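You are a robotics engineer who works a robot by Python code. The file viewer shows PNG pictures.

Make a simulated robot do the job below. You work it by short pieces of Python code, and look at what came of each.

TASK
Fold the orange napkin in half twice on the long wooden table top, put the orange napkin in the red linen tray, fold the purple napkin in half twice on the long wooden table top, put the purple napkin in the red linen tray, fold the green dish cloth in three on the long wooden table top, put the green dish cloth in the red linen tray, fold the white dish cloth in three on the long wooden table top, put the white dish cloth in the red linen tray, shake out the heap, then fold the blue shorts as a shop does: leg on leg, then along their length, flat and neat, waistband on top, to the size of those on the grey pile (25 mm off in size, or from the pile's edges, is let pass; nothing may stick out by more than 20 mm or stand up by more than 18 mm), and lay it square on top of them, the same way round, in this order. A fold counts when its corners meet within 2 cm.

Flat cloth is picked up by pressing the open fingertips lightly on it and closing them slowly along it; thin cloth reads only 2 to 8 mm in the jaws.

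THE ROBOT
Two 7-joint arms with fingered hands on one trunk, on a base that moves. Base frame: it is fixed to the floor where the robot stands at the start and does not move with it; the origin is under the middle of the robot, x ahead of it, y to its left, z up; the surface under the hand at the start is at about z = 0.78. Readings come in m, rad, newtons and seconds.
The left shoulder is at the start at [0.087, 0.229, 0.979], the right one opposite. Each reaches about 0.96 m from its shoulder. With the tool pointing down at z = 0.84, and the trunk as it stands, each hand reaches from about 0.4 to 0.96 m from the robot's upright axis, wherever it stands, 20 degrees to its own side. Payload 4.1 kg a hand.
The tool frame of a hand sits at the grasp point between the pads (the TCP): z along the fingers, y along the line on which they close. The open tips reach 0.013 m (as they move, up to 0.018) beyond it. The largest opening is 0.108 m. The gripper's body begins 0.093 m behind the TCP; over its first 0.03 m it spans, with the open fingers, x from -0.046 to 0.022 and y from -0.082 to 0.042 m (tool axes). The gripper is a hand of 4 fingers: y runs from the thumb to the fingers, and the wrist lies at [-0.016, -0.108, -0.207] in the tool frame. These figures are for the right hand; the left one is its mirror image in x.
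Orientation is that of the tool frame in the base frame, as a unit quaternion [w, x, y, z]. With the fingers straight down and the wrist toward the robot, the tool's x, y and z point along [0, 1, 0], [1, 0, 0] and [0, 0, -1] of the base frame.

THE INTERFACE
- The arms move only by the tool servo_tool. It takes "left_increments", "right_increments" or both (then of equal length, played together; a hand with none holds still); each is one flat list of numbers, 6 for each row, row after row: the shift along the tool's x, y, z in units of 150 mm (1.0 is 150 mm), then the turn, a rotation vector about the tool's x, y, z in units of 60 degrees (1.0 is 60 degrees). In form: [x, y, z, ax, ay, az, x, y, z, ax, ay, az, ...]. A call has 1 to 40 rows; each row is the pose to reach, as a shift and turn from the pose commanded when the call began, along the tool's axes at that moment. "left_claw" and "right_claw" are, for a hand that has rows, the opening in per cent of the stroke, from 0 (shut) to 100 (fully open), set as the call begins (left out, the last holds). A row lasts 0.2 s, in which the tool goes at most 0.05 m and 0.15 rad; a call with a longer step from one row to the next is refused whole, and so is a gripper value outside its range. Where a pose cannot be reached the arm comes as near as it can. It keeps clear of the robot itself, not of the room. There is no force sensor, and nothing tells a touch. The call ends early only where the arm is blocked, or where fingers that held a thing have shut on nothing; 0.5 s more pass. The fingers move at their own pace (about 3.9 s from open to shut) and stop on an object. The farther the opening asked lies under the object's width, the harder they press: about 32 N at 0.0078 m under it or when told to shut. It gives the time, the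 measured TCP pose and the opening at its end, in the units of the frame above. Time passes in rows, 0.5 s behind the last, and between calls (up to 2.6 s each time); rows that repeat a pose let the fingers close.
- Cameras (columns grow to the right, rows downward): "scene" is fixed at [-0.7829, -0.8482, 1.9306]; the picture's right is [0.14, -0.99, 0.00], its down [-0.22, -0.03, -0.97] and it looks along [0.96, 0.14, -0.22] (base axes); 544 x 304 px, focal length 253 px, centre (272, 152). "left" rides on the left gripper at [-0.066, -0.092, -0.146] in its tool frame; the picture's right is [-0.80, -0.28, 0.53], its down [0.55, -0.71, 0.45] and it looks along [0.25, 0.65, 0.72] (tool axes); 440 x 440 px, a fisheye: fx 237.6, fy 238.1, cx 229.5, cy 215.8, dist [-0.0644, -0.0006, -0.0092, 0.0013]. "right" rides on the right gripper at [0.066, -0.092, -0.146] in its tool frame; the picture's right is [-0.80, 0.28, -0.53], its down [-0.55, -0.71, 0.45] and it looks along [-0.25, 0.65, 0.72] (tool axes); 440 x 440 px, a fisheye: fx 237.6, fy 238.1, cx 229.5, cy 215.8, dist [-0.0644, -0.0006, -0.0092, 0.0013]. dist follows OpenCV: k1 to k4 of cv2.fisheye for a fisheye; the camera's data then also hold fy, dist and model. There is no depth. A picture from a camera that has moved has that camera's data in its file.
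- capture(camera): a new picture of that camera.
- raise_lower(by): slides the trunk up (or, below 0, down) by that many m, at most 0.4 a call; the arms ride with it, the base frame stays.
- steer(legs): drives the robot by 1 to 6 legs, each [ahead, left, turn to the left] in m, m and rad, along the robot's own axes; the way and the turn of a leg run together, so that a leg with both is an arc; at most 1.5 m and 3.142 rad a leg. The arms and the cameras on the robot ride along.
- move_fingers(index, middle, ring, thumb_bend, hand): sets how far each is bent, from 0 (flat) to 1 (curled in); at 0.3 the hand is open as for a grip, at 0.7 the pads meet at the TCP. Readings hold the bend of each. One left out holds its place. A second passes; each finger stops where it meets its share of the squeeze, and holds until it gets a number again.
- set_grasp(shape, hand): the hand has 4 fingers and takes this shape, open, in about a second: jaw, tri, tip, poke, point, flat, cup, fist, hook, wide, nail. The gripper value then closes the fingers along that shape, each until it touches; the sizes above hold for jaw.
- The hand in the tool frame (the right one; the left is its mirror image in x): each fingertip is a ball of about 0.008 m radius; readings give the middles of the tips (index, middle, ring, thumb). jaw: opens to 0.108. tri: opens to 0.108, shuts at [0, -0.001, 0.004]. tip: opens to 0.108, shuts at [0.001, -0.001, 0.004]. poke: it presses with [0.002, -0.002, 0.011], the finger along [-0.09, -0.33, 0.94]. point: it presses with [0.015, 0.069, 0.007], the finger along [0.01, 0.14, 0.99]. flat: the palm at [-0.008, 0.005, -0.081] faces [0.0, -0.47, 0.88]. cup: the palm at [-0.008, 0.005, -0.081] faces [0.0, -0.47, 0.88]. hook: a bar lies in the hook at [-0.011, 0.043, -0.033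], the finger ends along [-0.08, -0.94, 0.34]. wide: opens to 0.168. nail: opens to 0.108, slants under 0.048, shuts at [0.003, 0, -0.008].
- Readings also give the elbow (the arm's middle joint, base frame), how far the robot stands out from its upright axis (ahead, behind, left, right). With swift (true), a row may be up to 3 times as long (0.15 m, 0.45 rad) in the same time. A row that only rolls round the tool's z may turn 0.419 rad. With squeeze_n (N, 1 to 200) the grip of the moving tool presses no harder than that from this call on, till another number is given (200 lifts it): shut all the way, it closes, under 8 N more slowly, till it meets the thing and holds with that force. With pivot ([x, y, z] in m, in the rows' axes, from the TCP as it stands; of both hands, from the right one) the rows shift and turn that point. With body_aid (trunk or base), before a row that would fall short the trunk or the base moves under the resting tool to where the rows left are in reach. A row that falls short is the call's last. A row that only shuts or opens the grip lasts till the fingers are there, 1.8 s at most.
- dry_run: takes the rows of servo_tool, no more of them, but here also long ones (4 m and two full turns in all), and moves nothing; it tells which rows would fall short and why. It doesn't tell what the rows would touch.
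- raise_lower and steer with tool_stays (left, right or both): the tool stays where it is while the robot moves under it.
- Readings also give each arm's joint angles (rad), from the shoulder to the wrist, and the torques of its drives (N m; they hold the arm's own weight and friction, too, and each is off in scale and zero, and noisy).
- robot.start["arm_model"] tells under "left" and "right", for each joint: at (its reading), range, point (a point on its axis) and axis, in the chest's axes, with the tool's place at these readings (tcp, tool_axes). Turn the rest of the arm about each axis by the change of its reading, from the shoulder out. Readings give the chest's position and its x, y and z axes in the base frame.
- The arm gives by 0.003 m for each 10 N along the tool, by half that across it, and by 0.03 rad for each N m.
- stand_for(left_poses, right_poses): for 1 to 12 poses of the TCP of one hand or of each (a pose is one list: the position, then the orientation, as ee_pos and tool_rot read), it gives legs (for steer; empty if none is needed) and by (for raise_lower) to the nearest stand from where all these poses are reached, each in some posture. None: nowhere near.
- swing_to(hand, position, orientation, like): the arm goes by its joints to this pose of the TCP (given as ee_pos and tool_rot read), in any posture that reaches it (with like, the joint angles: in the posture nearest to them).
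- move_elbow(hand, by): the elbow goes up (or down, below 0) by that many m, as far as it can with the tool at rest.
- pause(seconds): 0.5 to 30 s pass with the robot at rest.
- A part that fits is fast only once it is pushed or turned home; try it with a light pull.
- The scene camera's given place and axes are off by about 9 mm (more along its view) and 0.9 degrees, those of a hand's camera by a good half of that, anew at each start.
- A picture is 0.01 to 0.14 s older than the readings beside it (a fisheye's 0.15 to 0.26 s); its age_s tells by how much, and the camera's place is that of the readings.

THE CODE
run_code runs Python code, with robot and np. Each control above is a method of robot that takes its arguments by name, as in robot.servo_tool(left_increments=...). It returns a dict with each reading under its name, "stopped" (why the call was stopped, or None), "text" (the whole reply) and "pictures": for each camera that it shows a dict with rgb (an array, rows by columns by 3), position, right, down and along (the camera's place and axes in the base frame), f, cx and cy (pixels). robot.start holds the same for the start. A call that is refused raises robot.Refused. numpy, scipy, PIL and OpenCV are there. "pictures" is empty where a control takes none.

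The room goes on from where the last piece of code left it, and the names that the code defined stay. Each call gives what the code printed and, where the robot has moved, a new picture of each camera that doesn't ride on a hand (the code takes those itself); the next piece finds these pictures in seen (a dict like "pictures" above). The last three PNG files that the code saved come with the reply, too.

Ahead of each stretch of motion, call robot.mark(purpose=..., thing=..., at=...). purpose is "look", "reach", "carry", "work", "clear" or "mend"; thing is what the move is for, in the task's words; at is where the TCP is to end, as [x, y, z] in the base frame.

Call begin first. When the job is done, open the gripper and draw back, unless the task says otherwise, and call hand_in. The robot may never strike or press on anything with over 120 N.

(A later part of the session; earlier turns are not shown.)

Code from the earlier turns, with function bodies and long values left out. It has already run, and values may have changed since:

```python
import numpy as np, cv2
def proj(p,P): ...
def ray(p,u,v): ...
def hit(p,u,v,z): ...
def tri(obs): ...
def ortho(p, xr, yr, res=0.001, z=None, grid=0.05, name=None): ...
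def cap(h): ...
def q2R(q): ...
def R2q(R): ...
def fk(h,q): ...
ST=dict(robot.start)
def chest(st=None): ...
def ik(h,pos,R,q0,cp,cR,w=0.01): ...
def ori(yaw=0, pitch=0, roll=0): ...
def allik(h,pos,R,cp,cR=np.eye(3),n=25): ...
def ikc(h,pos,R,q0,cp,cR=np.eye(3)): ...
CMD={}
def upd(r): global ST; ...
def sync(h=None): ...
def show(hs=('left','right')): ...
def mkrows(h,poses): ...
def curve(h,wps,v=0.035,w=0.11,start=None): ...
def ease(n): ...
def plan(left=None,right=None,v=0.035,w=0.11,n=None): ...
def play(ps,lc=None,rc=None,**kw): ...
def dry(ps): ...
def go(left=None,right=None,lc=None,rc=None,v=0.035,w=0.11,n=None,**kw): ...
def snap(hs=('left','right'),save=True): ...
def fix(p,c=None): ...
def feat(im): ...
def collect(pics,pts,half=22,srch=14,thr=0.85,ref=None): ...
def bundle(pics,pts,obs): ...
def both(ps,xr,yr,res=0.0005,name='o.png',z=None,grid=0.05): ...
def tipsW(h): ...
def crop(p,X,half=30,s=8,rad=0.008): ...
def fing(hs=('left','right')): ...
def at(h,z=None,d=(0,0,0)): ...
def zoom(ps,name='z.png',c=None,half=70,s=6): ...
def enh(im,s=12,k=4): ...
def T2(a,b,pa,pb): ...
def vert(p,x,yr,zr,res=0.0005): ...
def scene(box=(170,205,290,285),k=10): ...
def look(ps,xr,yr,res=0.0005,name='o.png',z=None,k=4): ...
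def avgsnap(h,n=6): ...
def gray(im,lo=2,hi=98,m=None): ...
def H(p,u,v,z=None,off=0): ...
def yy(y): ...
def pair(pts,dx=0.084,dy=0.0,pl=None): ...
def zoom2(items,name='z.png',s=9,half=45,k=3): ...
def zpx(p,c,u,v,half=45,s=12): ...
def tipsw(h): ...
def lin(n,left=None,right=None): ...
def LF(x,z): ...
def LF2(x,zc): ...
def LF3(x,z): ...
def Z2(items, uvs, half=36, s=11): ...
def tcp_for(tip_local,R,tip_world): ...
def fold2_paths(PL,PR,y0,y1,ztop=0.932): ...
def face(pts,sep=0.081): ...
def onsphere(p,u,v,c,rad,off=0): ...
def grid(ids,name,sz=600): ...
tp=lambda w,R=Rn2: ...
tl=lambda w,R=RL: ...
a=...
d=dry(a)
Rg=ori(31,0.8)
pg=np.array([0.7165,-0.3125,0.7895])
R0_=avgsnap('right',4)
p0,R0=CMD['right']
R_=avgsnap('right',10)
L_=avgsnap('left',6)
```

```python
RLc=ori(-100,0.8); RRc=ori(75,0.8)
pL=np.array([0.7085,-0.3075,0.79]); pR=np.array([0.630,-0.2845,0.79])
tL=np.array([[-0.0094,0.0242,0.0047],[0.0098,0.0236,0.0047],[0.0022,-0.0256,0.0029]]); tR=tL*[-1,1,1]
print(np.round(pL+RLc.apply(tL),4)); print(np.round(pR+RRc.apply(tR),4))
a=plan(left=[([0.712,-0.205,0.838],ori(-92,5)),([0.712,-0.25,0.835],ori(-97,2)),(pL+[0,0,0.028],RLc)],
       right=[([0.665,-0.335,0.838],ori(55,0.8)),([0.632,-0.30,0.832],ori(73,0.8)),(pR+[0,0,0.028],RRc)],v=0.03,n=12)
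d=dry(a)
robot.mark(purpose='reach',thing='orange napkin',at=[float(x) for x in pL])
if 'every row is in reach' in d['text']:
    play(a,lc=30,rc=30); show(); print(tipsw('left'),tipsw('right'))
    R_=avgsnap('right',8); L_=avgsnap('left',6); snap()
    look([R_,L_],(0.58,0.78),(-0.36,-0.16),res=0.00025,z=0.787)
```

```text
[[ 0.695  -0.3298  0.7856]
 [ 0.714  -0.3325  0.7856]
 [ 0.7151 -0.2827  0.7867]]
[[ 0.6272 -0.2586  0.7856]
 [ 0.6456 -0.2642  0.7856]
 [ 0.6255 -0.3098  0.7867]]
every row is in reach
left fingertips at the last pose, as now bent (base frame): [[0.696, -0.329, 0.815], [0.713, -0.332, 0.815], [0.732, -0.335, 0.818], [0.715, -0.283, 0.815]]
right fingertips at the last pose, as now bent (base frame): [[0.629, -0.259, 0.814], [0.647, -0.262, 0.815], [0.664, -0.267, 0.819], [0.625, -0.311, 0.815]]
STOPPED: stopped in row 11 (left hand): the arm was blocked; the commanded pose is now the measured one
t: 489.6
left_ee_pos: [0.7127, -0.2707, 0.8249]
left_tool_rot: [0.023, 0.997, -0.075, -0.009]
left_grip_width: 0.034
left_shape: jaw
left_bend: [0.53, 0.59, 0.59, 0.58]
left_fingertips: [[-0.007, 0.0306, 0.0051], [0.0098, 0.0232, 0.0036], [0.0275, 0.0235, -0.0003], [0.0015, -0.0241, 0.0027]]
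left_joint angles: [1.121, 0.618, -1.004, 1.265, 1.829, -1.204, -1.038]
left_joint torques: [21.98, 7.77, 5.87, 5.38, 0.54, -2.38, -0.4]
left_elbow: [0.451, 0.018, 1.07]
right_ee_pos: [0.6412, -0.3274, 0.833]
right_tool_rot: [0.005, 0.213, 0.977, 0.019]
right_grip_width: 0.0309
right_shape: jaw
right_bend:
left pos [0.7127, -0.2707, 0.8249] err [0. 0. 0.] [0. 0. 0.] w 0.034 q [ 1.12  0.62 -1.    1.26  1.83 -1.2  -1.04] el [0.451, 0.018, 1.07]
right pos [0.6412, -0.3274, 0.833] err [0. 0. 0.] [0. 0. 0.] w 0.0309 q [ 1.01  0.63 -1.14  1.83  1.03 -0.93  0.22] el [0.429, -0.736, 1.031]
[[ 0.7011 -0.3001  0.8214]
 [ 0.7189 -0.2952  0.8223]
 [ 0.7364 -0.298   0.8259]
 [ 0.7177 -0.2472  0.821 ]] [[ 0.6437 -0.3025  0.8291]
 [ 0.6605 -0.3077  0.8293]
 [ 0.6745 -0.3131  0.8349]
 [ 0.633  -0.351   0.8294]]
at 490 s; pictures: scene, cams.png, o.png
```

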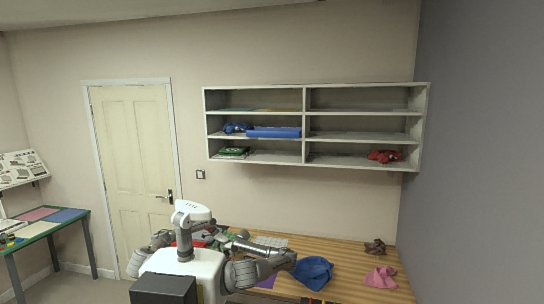

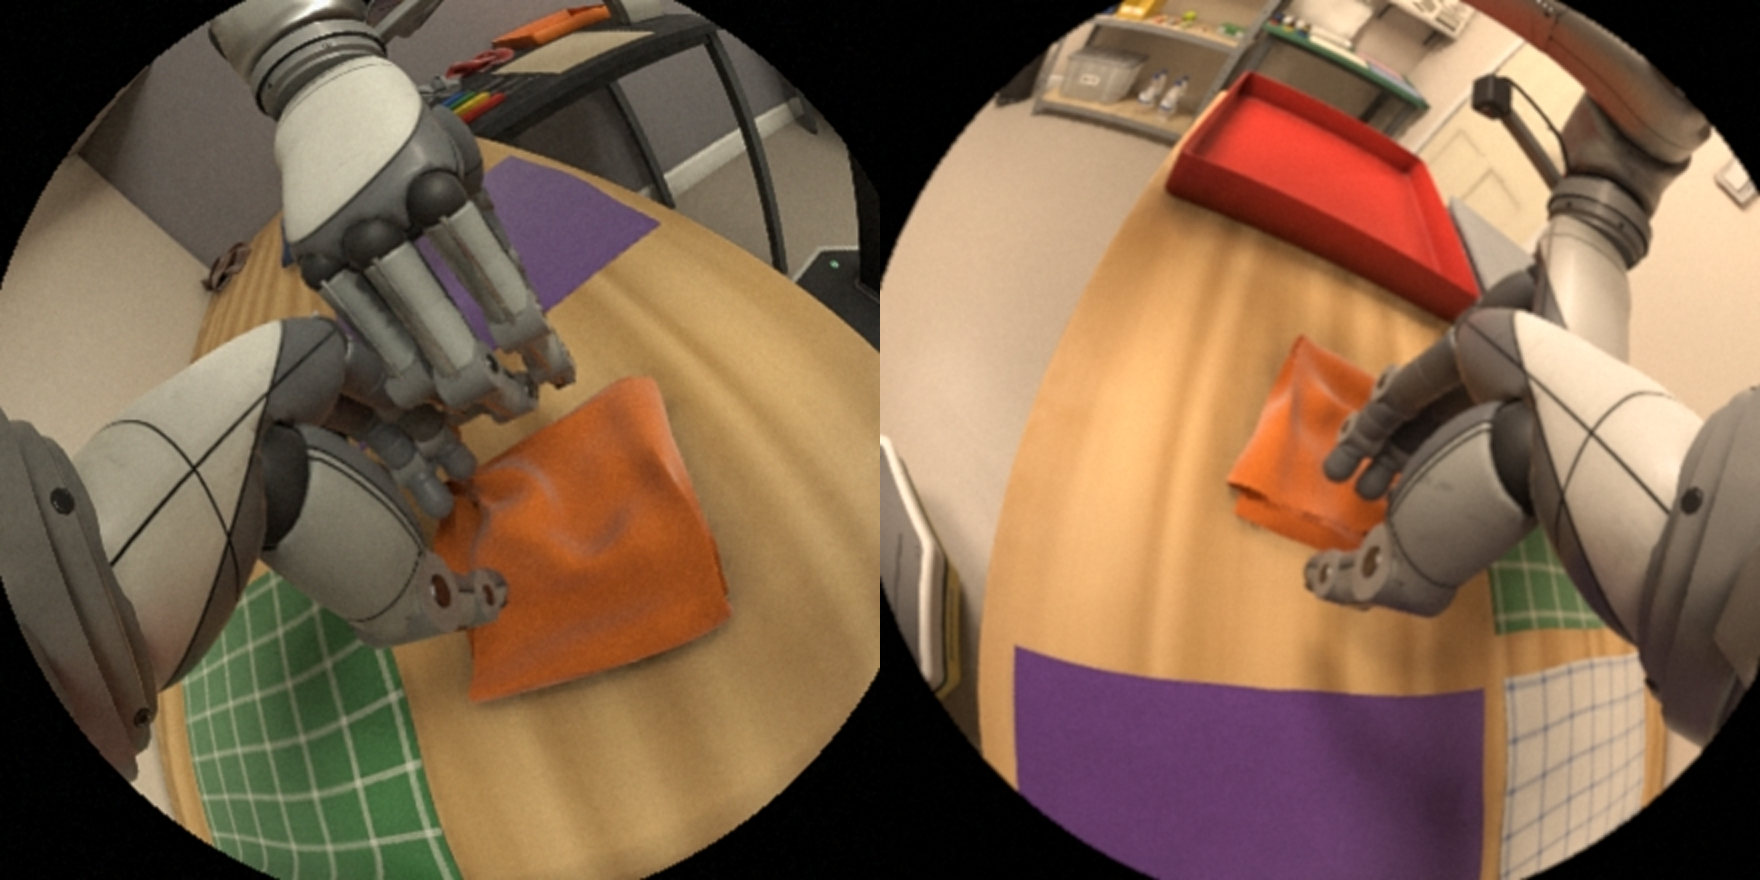

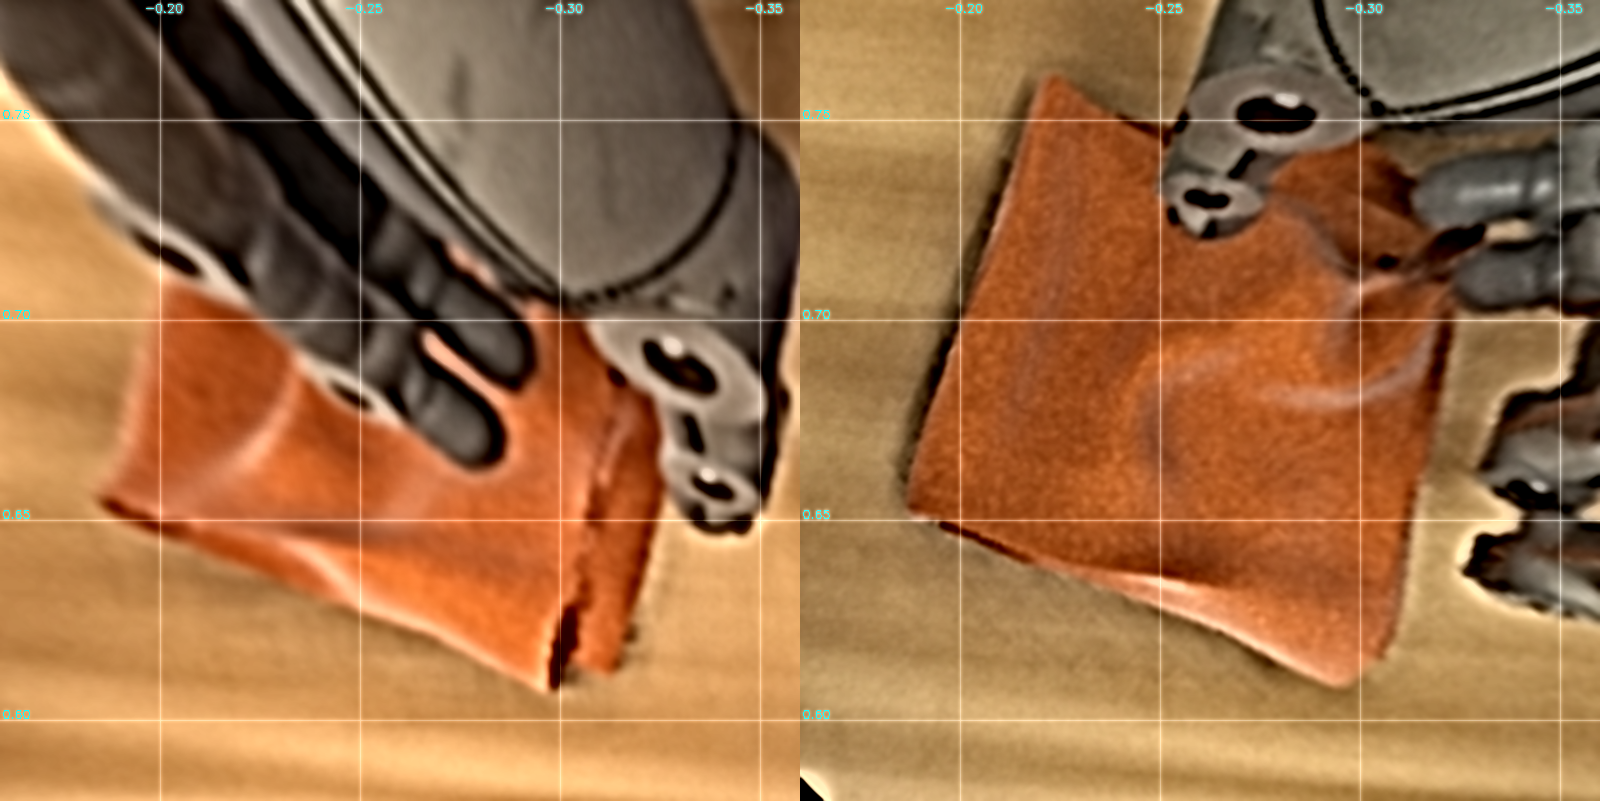

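```python
robot.mark(purpose='mend',thing='orange napkin',at=[0.628,-0.2845,0.818])
RLc=ori(-102,0.8); RRc=ori(78,0.8)
pL=np.array([0.7085,-0.3075,0.79]); pR=np.array([0.6285,-0.2845,0.79])
pl0,Rl0=CMD['left']
a=plan(left=[(pl0+[0.006,0.004,0.002],ori(-100,0.8))],right=[([0.622,-0.327,0.833],ori(72,0.8)),([0.622,-0.30,0.826],RRc),(pR+[-0.004,0,0.028],RRc)],v=0.02)
play(a); show()
a=plan(left=[([0.714,-0.30,0.822],RLc),(pL+[0,0,0.024],RLc)],right=[(pR+[0,0,0.024],RRc)],v=0.015)
play(a); show(); fing(); print(tipsw('left'),tipsw('right'))
R_=avgsnap('right',8); L_=avgsnap('left',6); snap()
look([R_,L_],(0.58,0.78),(-0.36,-0.16),res=0.00025,z=0.787)
```

```text
left pos [0.7167, -0.2629, 0.8255] err [-0.002   0.0038 -0.0014] [-0.006 -0.019 -0.008] w 0.0309 q [ 1.13  0.63 -1.01  1.28  1.8  -1.21 -1.07] el [0.451, 0.02, 1.073]
right pos [0.629, -0.2865, 0.8189] err [ 0.0045 -0.002   0.0009] [-0.001  0.012 -0.013] w 0.032 q [ 1.08  0.54 -1.18  1.72  1.21 -0.92 -0.02] el [0.447, -0.697, 1.038]
left pos [0.7059, -0.304, 0.8129] err [-0.0026  0.0035 -0.0011] [-0.006 -0.015 -0.009] w 0.0309 q [ 1.13  0.56 -1.03  1.28  1.77 -1.19 -1.04] el [0.456, -0.0039, 1.063]
right pos [0.633, -0.2855, 0.8153] err [ 0.0045 -0.001   0.0013] [-0.001  0.012 -0.013] w 0.032 q [ 1.08  0.53 -1.18  1.7   1.21 -0.92 -0.04] el [0.448, -0.694, 1.037]
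left w 0.0309 bend [0.59, 0.59, 0.59, 0.58] tips [[-0.008, 0.0207, 0.0041], [0.0098, 0.0232, 0.0036], [0.0275, 0.0235, -0.0003], [0.0015, -0.0241, 0.0027]] tq [26.1, 6.62, 9.33, 3.18, -0.11, 0.45, 0.15]
right w 0.032 bend [0.58, 0.58, 0.58, 0.58] tips [[0.0081, 0.0235, 0.0048], [-0.0088, 0.0239, 0.004], [-0.0284, 0.0243, 0.0011], [-0.0024, -0.025, 0.0026]] tq [27.36, 3.51, 11.02, 7.55, -1.48, 0.62, -0.05]
[[ 0.6937 -0.3226  0.809 ]
 [ 0.7105 -0.3288  0.8098]
 [ 0.7276 -0.3329  0.814 ]
 [ 0.7126 -0.2809  0.8098]] [[ 0.6302 -0.2607  0.8108]
 [ 0.6468 -0.2641  0.8115]
 [ 0.6661 -0.268   0.8141]
 [ 0.6298 -0.3104  0.8124]]
at 494 s; pictures: scene, cams.png, o.png
```

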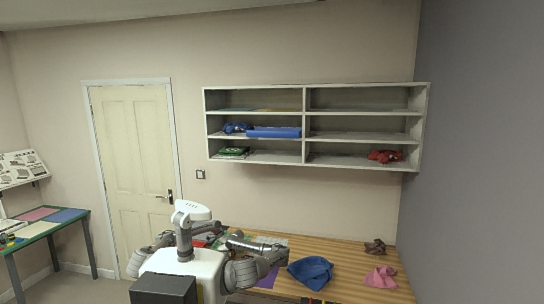

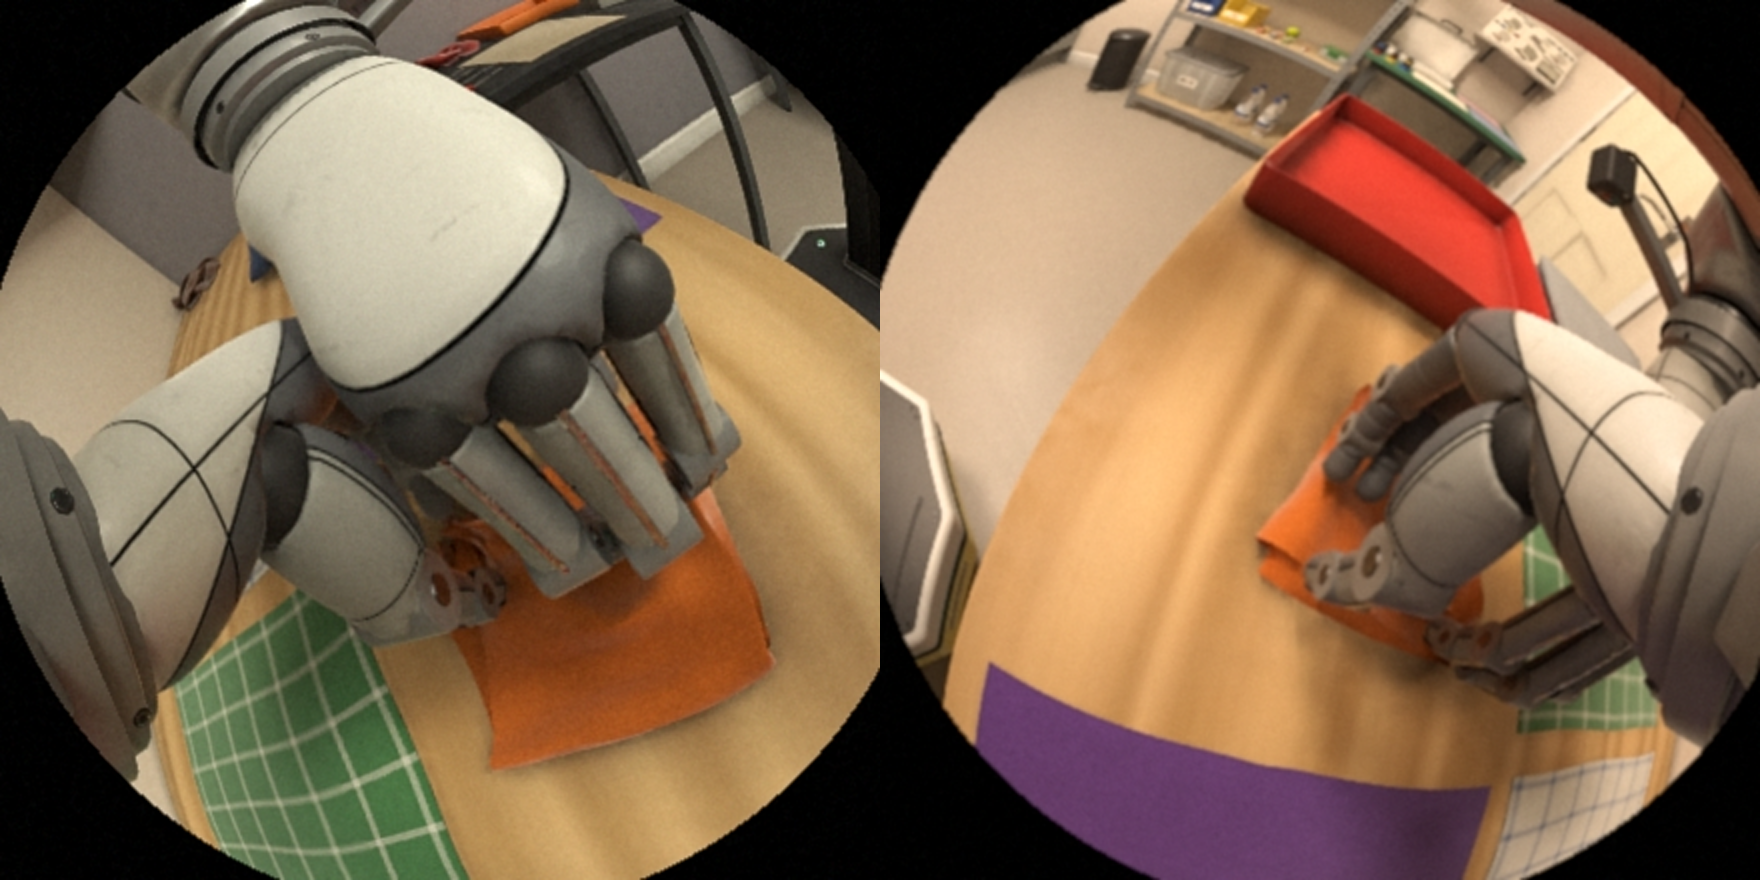

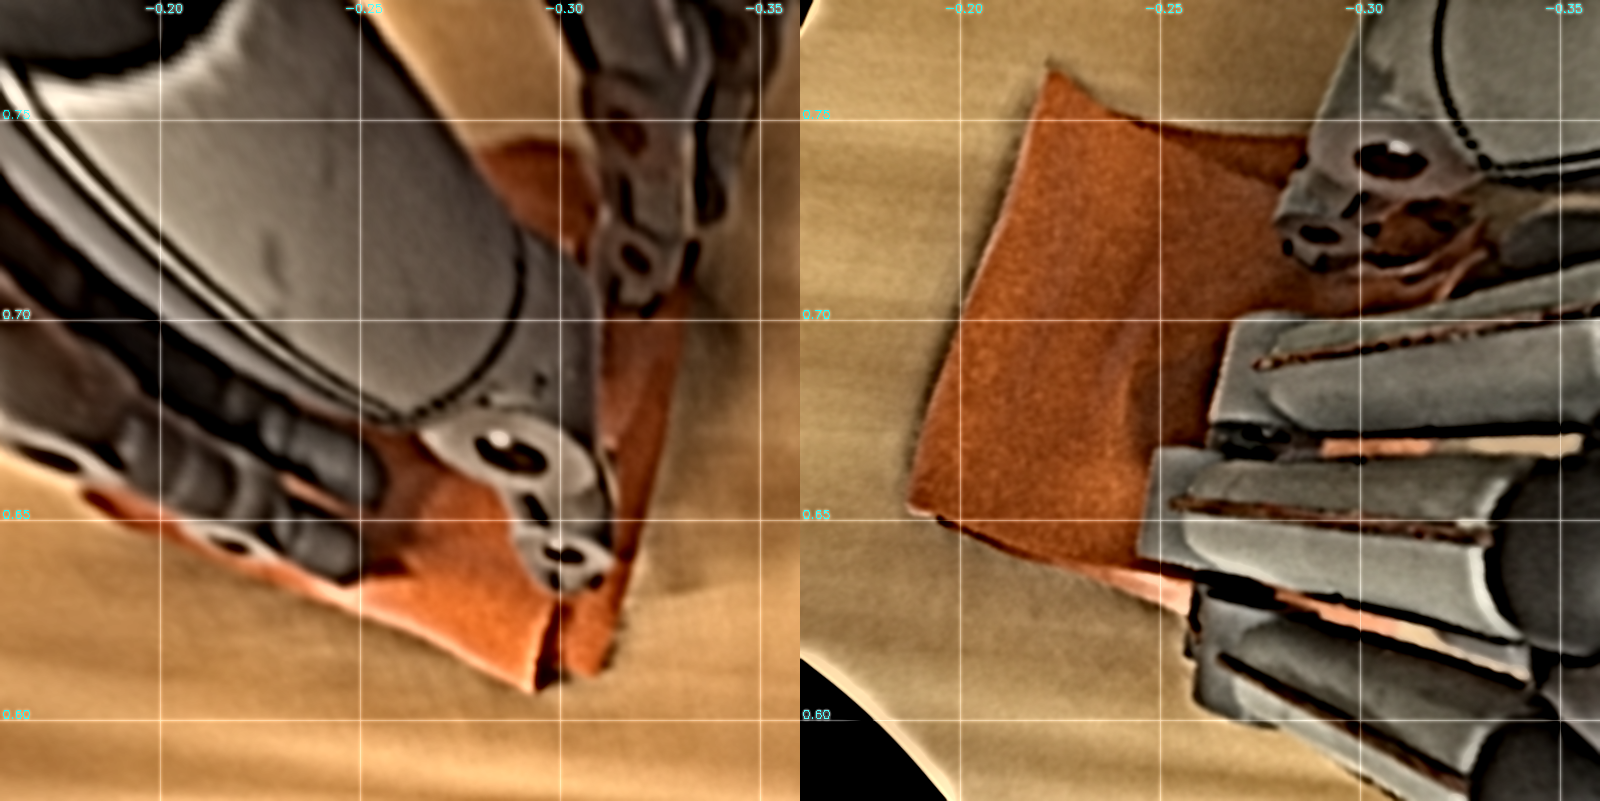

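```python
sync()
robot.mark(purpose='reach',thing='orange napkin',at=[float(x) for x in pL])
pL=np.array([0.7095,-0.3085,0.7895]); pR=np.array([0.629,-0.2845,0.7900])
go(left=[(pL+[0,0,0.012],RLc),(pL,RLc)],right=[(pR+[0,0,0.012],RRc),(pR,RRc)],v=0.01); show(); print(tipsw('left'),tipsw('right'))
play(lin(8,left=at('left'),right=at('right')),lc=0,rc=0,squeeze_n=20); fing()
robot.mark(purpose='carry',thing='orange napkin',at=[0.795,0.085,0.80])
go(left=[at('left',z=0.84,d=(0.004,0.015,0))],right=[at('right',z=0.84,d=(0.004,0.015,0))],v=0.02); show(); fing()
R_=avgsnap('right',4); L_=avgsnap('left',4); snap()
```

```text
left pos [0.7098, -0.3085, 0.7939] err [0.0003 0.     0.0044] [ 0.005 -0.006  0.001] w 0.0316 q [ 1.12  0.51 -1.03  1.19  1.76 -1.19 -1.07] el [0.458, -0.021, 1.055]
right pos [0.6281, -0.2842, 0.7938] err [-0.0009  0.0003  0.0038] [ 0.    -0.001 -0.003] w 0.0323 q [ 1.04  0.52 -1.2   1.68  1.18 -0.89 -0.06] el [0.443, -0.691, 1.024]
[[ 0.6977 -0.3271  0.7899]
 [ 0.7146 -0.3333  0.7905]
 [ 0.7318 -0.3372  0.7945]
 [ 0.7162 -0.2866  0.7904]] [[ 0.6252 -0.2595  0.7893]
 [ 0.6426 -0.2623  0.7908]
 [ 0.661  -0.2664  0.7931]
 [ 0.6252 -0.3091  0.7908]]
left w 0.0 bend [0.71, 0.72, 0.71, 0.63] tips [[-0.01, -0.0042, 0.0018], [0.0113, -0.0007, 0.0035], [0.0288, 0.0, 0.0013], [-0.0001, -0.0173, 0.0028]] tq [21.3, 4.26, 5.54, 4.09, -0.1, 0.37, 0.03]
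right w 0.0 bend [0.7, 0.71, 0.71, 0.7] tips [[0.0091, 0.0049, 0.0044], [-0.0111, 0.005, 0.0037], [-0.0287, 0.0023, 0.0011], [0.0012, -0.0104, 0.0035]] tq [21.42, 3.14, 6.59, 6.96, -0.61, -0.08, -0.09]
left pos [0.7135, -0.2939, 0.8402] err [ 0.     -0.0004  0.0002] [ 0.002 -0.002  0.001] w 0.0 q [ 1.17  0.58 -1.02  1.26  1.81 -1.23 -1.03] el [0.461, -0.0, 1.08]
right pos [0.6331, -0.2705, 0.8407] err [ 0.0001 -0.001   0.0007] [ 0.    -0.001 -0.003] w 0.0 q [ 1.12  0.52 -1.17  1.72  1.22 -0.95 -0.01] el [0.456, -0.684, 1.047]
left w 0.0 bend [0.71, 0.71, 0.71, 0.65] tips [[-0.0111, -0.0026, 0.0024], [0.0113, -0.0007, 0.0035], [0.0288, 0.0, 0.0013], [0.0008, -0.0152, 0.0024]] tq [27.06, 6.58, 9.77, 3.17, -0.23, 0.4, 0.0]
right w 0.0 bend [0.7, 0.71, 0.71, 0.7] tips [[0.009, 0.0058, 0.0048], [-0.0111, 0.005, 0.0037], [-0.0287, 0.0023, 0.0011], [0.0015, -0.0107, 0.0043]] tq [26.63, 2.85, 10.72, 7.91, -1.23, 0.56, 0.0]
at 502 s; pictures: scene, cams.png
```

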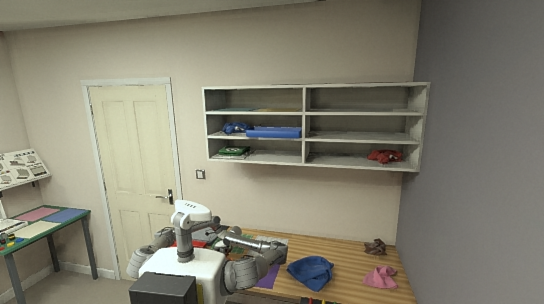

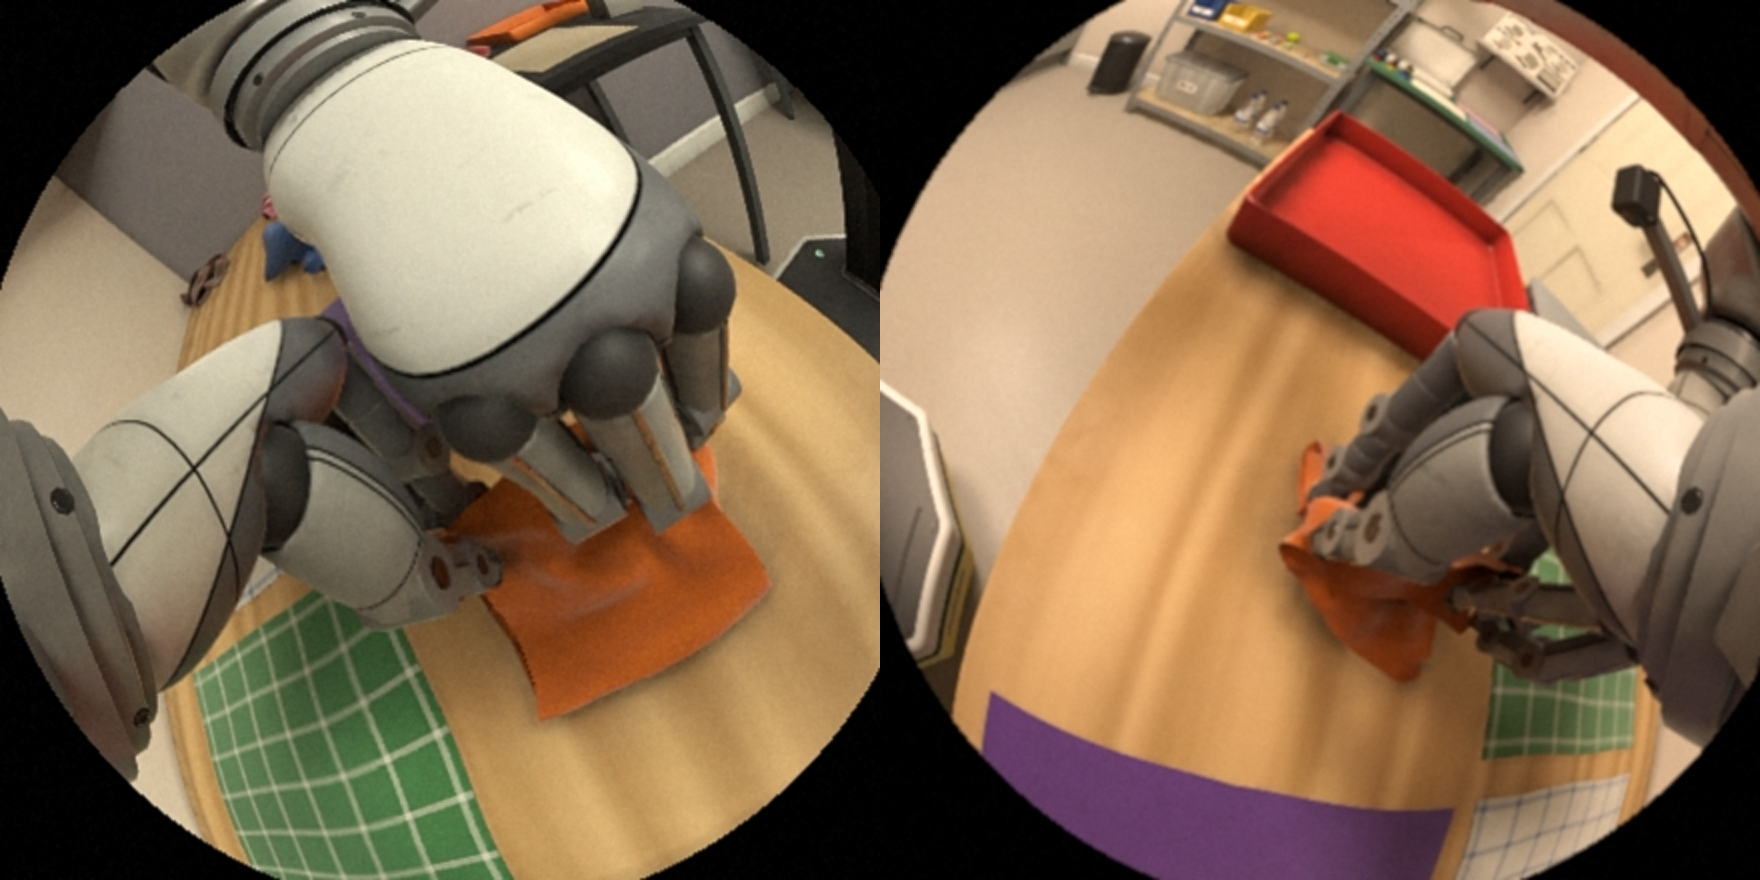

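```python
R_=avgsnap('right',12)
zoom2([(R_,[0.69,-0.295,0.815])],half=62,s=10,k=5)
H(R_,1405,680,0.785,880); H(R_,1405,680,0.80,880); print(R_['position'])
```

```text
[ 0.7145 -0.3246  0.785 ]
[ 0.7023 -0.3268  0.8   ]
[ 0.5497 -0.3479  0.9854]
at 506 s; pictures: z.png
```

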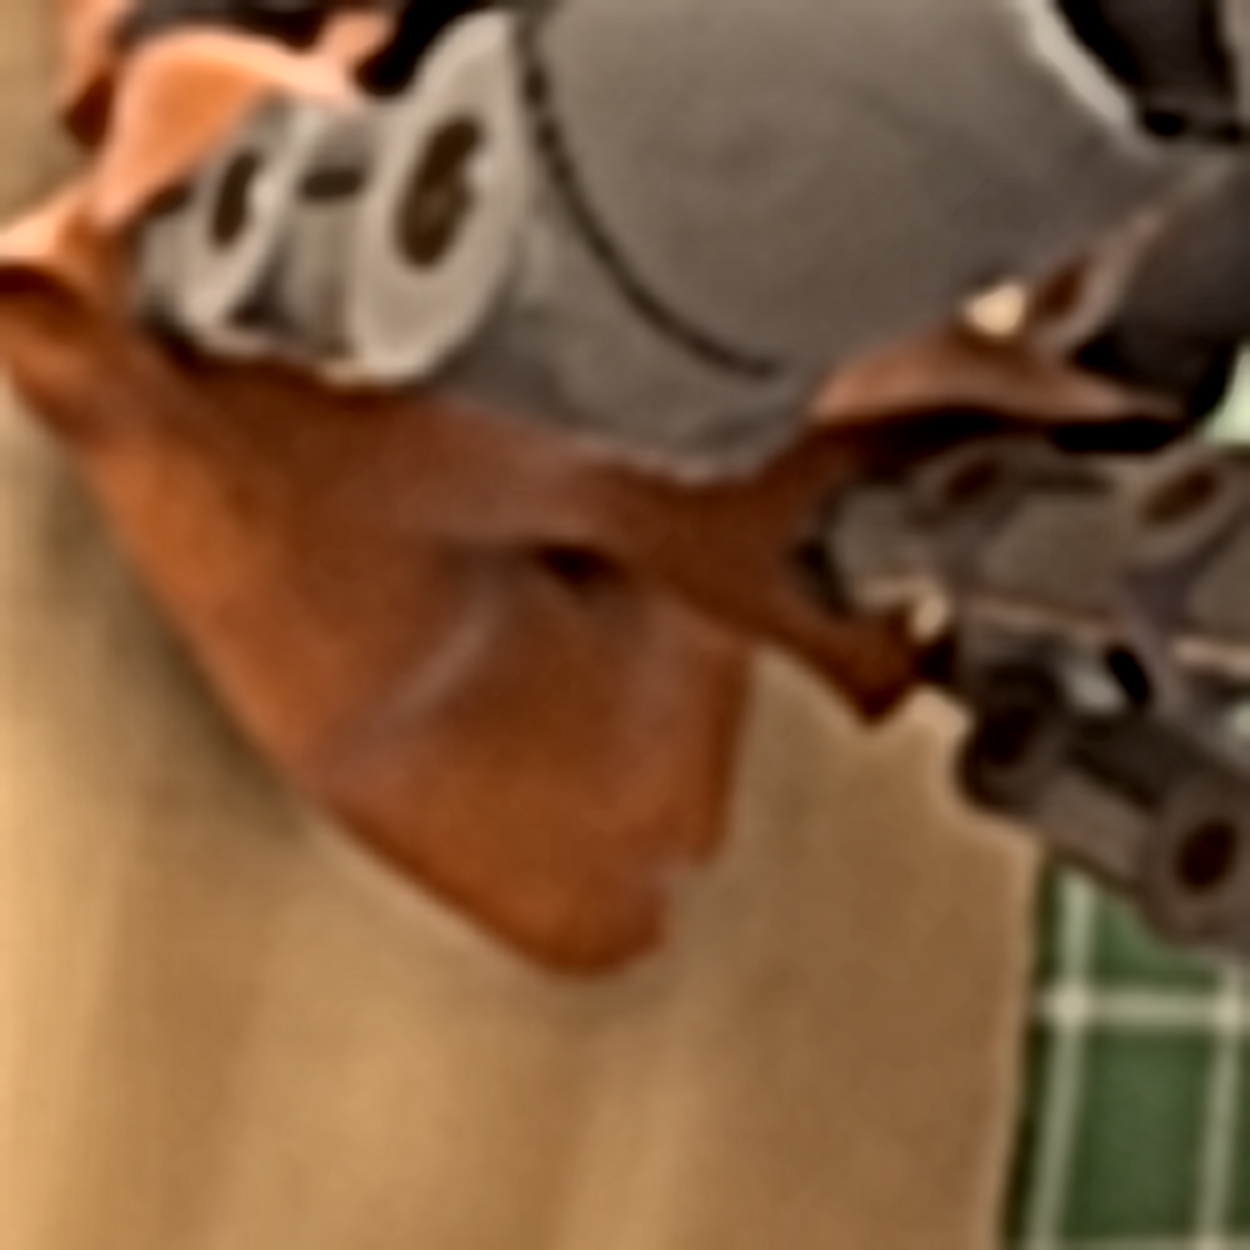

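```python
robot.mark(purpose='mend',thing='orange napkin',at=[0.712,-0.309,0.797])
go(left=[([0.7125,-0.305,0.815],RLc),([0.7115,-0.309,0.7975],RLc)],right=[([0.632,-0.281,0.815],RRc),([0.631,-0.285,0.7975],RRc)],v=0.012)
R0_=avgsnap('right',4)
pl,pr=CMD['left'][0],CMD['right'][0]
dz=(0.0,0.001,0.003,0.007,0.014,0.024,0.034)
play({'left':[(pl+[0,0,z],RLc) for z in dz],'right':[(pr+[0,0,z],RRc) for z in dz]},lc=33,rc=33)
# on the way to the fold edge
a=plan(left=[([0.735,-0.265,0.842],ori(-104,0.8)),([0.742,-0.205,0.84],ori(-106,0.8))],right=[([0.645,-0.25,0.842],ori(76,0.8)),([0.655,-0.215,0.84],ori(74,0.8))],v=0.025)
play(a); show()
R_=avgsnap('right',10); L_=avgsnap('left',6); snap()
look([R_,L_],(0.58,0.78),(-0.36,-0.16),res=0.00025,z=0.787)
zoom2([(R0_,[0.715,-0.315,0.79]),(R_,[0.715,-0.315,0.79])],half=36,s=11,k=5)
```

```text
left pos [0.7424, -0.2051, 0.8402] err [ 0.0004 -0.0001  0.0002] [ 0.006 -0.001  0.002] w 0.0354 q [ 1.18  0.61 -0.96  1.04  1.87 -1.41 -1.31] el [0.46, 0.009, 1.089]
right pos [0.6553, -0.215, 0.8399] err [ 0.0003  0.     -0.0001] [-0.002 -0.004  0.   ] w 0.0367 q [ 1.17  0.37 -1.18  1.55  1.16 -0.94  0.06] el [0.467, -0.627, 1.049]
at 512 s; pictures: scene, cams.png, o.png, z.png
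```

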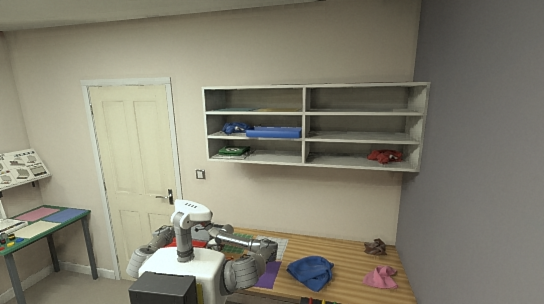

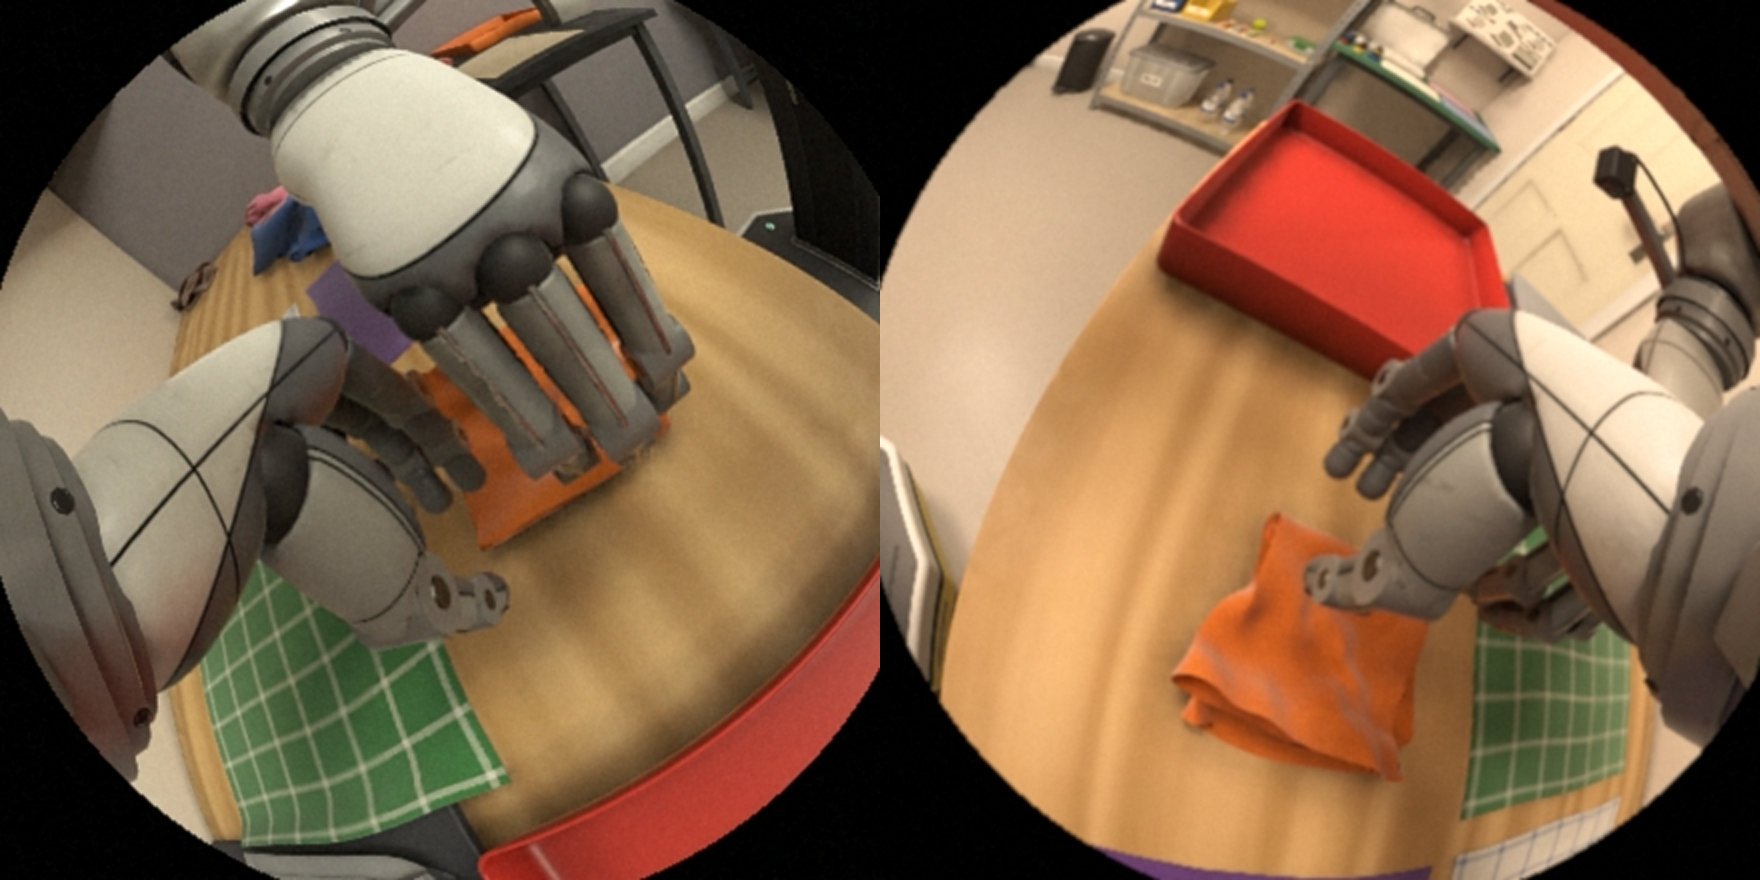

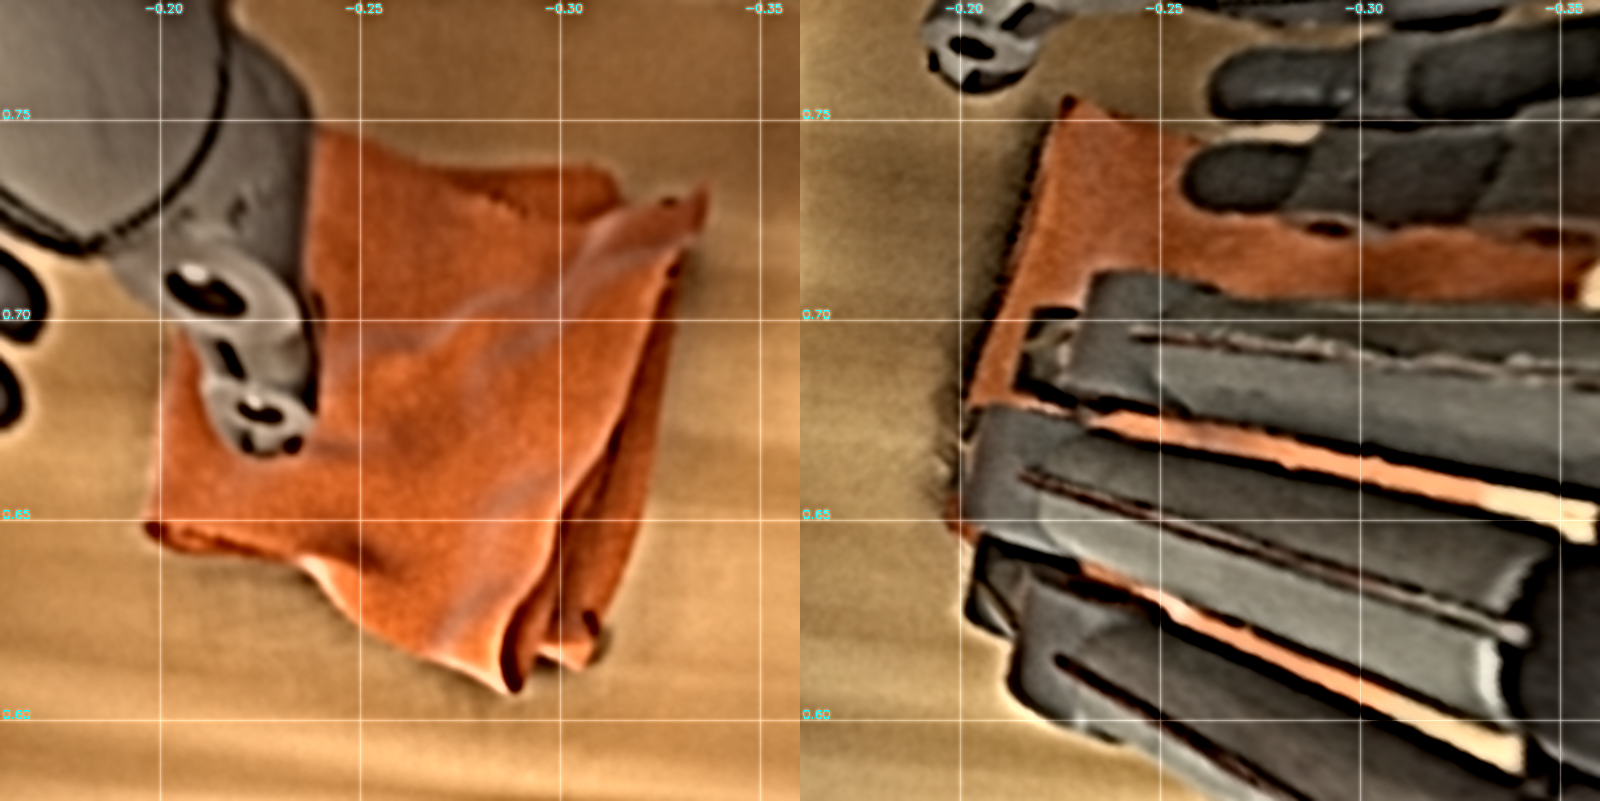

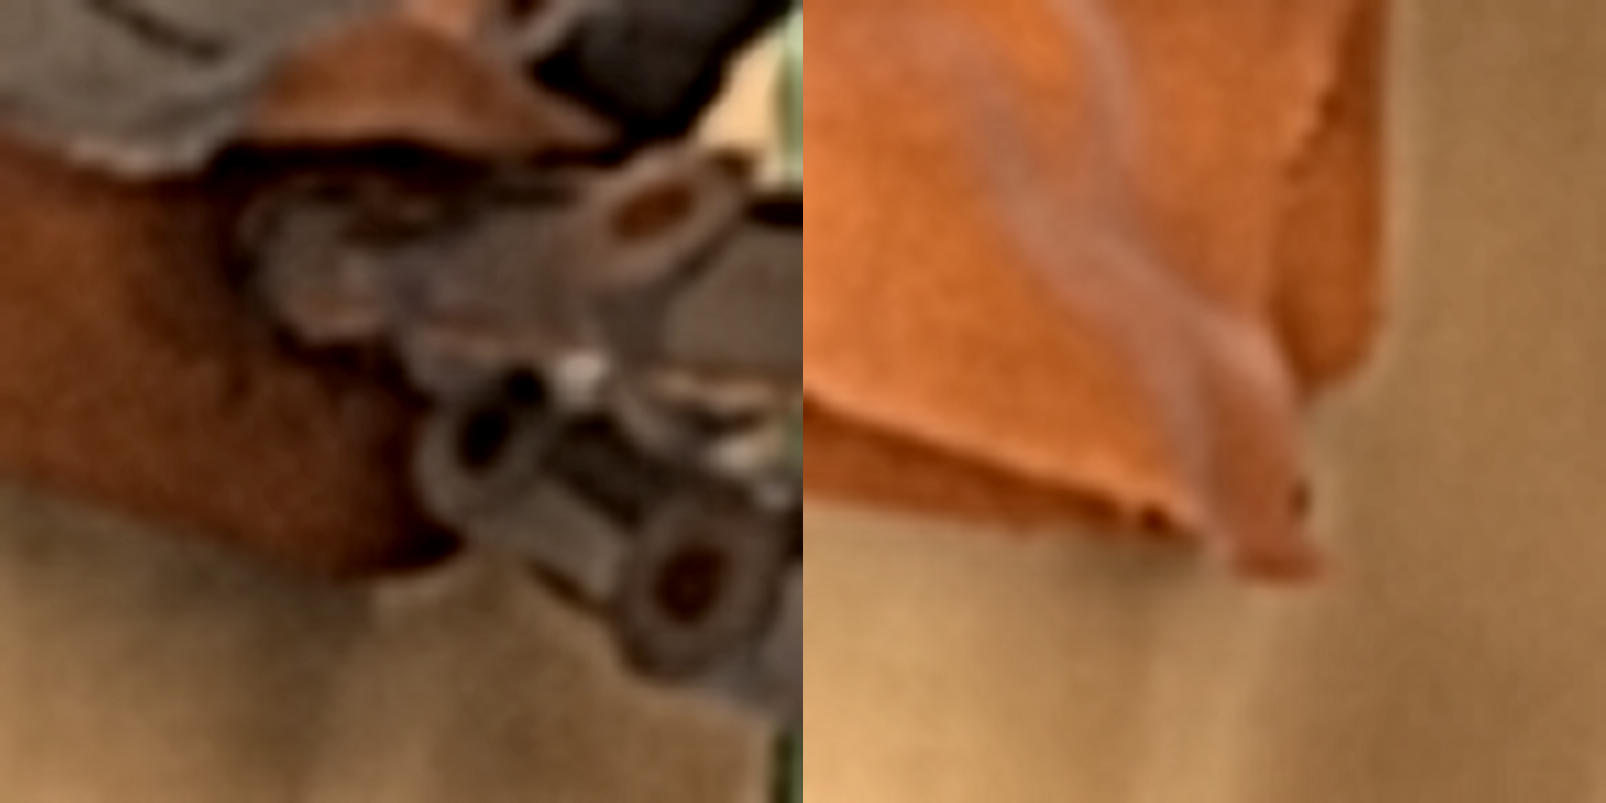

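```python
C=np.array([0.698,-0.225])+(-0.0035)*np.array([0.966,-0.259]); sep=0.082
robot.mark(purpose='reach',thing='orange napkin',at=[0.734,-0.235,0.79])
go(**face([(C[0],C[1],0.815,-15,0),(C[0],C[1],0.7895,-15,0)],sep),v=0.015); show(); print(tipsw('left'),tipsw('right'))
play(lin(8,left=at('left'),right=at('right')),lc=0,rc=0,squeeze_n=20); fing()
Ra=avgsnap('right',4)
robot.mark(purpose='carry',thing='orange napkin',at=[0.79,0.16,0.80])
go(**face([(C[0],C[1]+0.004,0.84,-13,-6)],sep),v=0.02); show(); fing()
R_=avgsnap('right',6); L_=avgsnap('left',4); snap()
look([Ra,R_],(0.58,0.78),(-0.36,-0.16),res=0.00025,z=0.787)
```

```text
left pos [0.7341, -0.2356, 0.7941] err [-0.0001 -0.0009  0.0046] [ 0.001 -0.004 -0.009] w 0.0357 q [ 1.14  0.54 -0.99  1.    1.84 -1.33 -1.33] el [0.46, -0.013, 1.066]
right pos [0.6545, -0.2132, 0.7945] err [-0.0005  0.0003  0.005 ] [ 0.002 -0.002 -0.001] w 0.0377 q [ 1.12  0.33 -1.22  1.47  1.15 -0.88 -0.01] el [0.458, -0.617, 1.025]
[[ 0.72   -0.2572  0.7907]
 [ 0.737  -0.2628  0.7903]
 [ 0.7536 -0.2682  0.7946]
 [ 0.7426 -0.2118  0.7906]] [[ 0.6525 -0.1869  0.7912]
 [ 0.671  -0.1903  0.7909]
 [ 0.6884 -0.1956  0.7952]
 [ 0.6496 -0.2387  0.7908]]
left w 0.0034 bend [0.67, 0.67, 0.69, 0.7] tips [[-0.0075, 0.014, 0.0034], [0.0091, 0.0125, 0.0025], [0.0284, 0.0086, 0.0012], [-0.0024, -0.0041, 0.0035]] tq [23.08, 5.87, 5.84, 2.59, -0.52, 0.24, 0.07]
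right w 0.0003 bend [0.71, 0.72, 0.72, 0.62] tips [[0.0074, -0.0005, 0.0036], [-0.0119, -0.0001, 0.0036], [-0.0281, -0.0005, 0.0007], [-0.0003, -0.0163, 0.0016]] tq [22.79, 2.1, 7.84, 6.5, -0.86, -0.2, -0.14]
left pos [0.7354, -0.229, 0.8401] err [0.0008 0.0003 0.0001] [ 0.006 -0.002 -0.006] w 0.0027 q [ 1.14  0.6  -0.91  1.07  1.92 -1.36 -1.28] el [0.455, 0.0121, 1.077]
right pos [0.6549, -0.2102, 0.8402] err [0.0002 0.0007 0.0002] [ 0.002 -0.001 -0.004] w 0.0 q [ 1.24  0.32 -1.22  1.47  1.26 -1.01 -0.  ] el [0.476, -0.601, 1.07]
left w 0.0027 bend [0.66, 0.66, 0.69, 0.7] tips [[-0.0081, 0.0145, 0.0038], [0.0097, 0.0133, 0.0042], [0.0284, 0.0086, 0.0012], [-0.0022, -0.0015, 0.0028]] tq [27.78, 6.94, 8.36, 3.81, 0.21, 0.12, 0.1]
right w 0.0 bend [0.71, 0.72, 0.72, 0.63] tips [[0.0077, -0.0011, 0.0031], [-0.0119, -0.0001, 0.0036], [-0.0281, -0.0005, 0.0007], [-0.0011, -0.015, 0.002]] tq [29.28, 2.57, 10.54, 6.39, -1.25, 0.48, -0.06]
at 520 s; pictures: scene, cams.png, o.png
```

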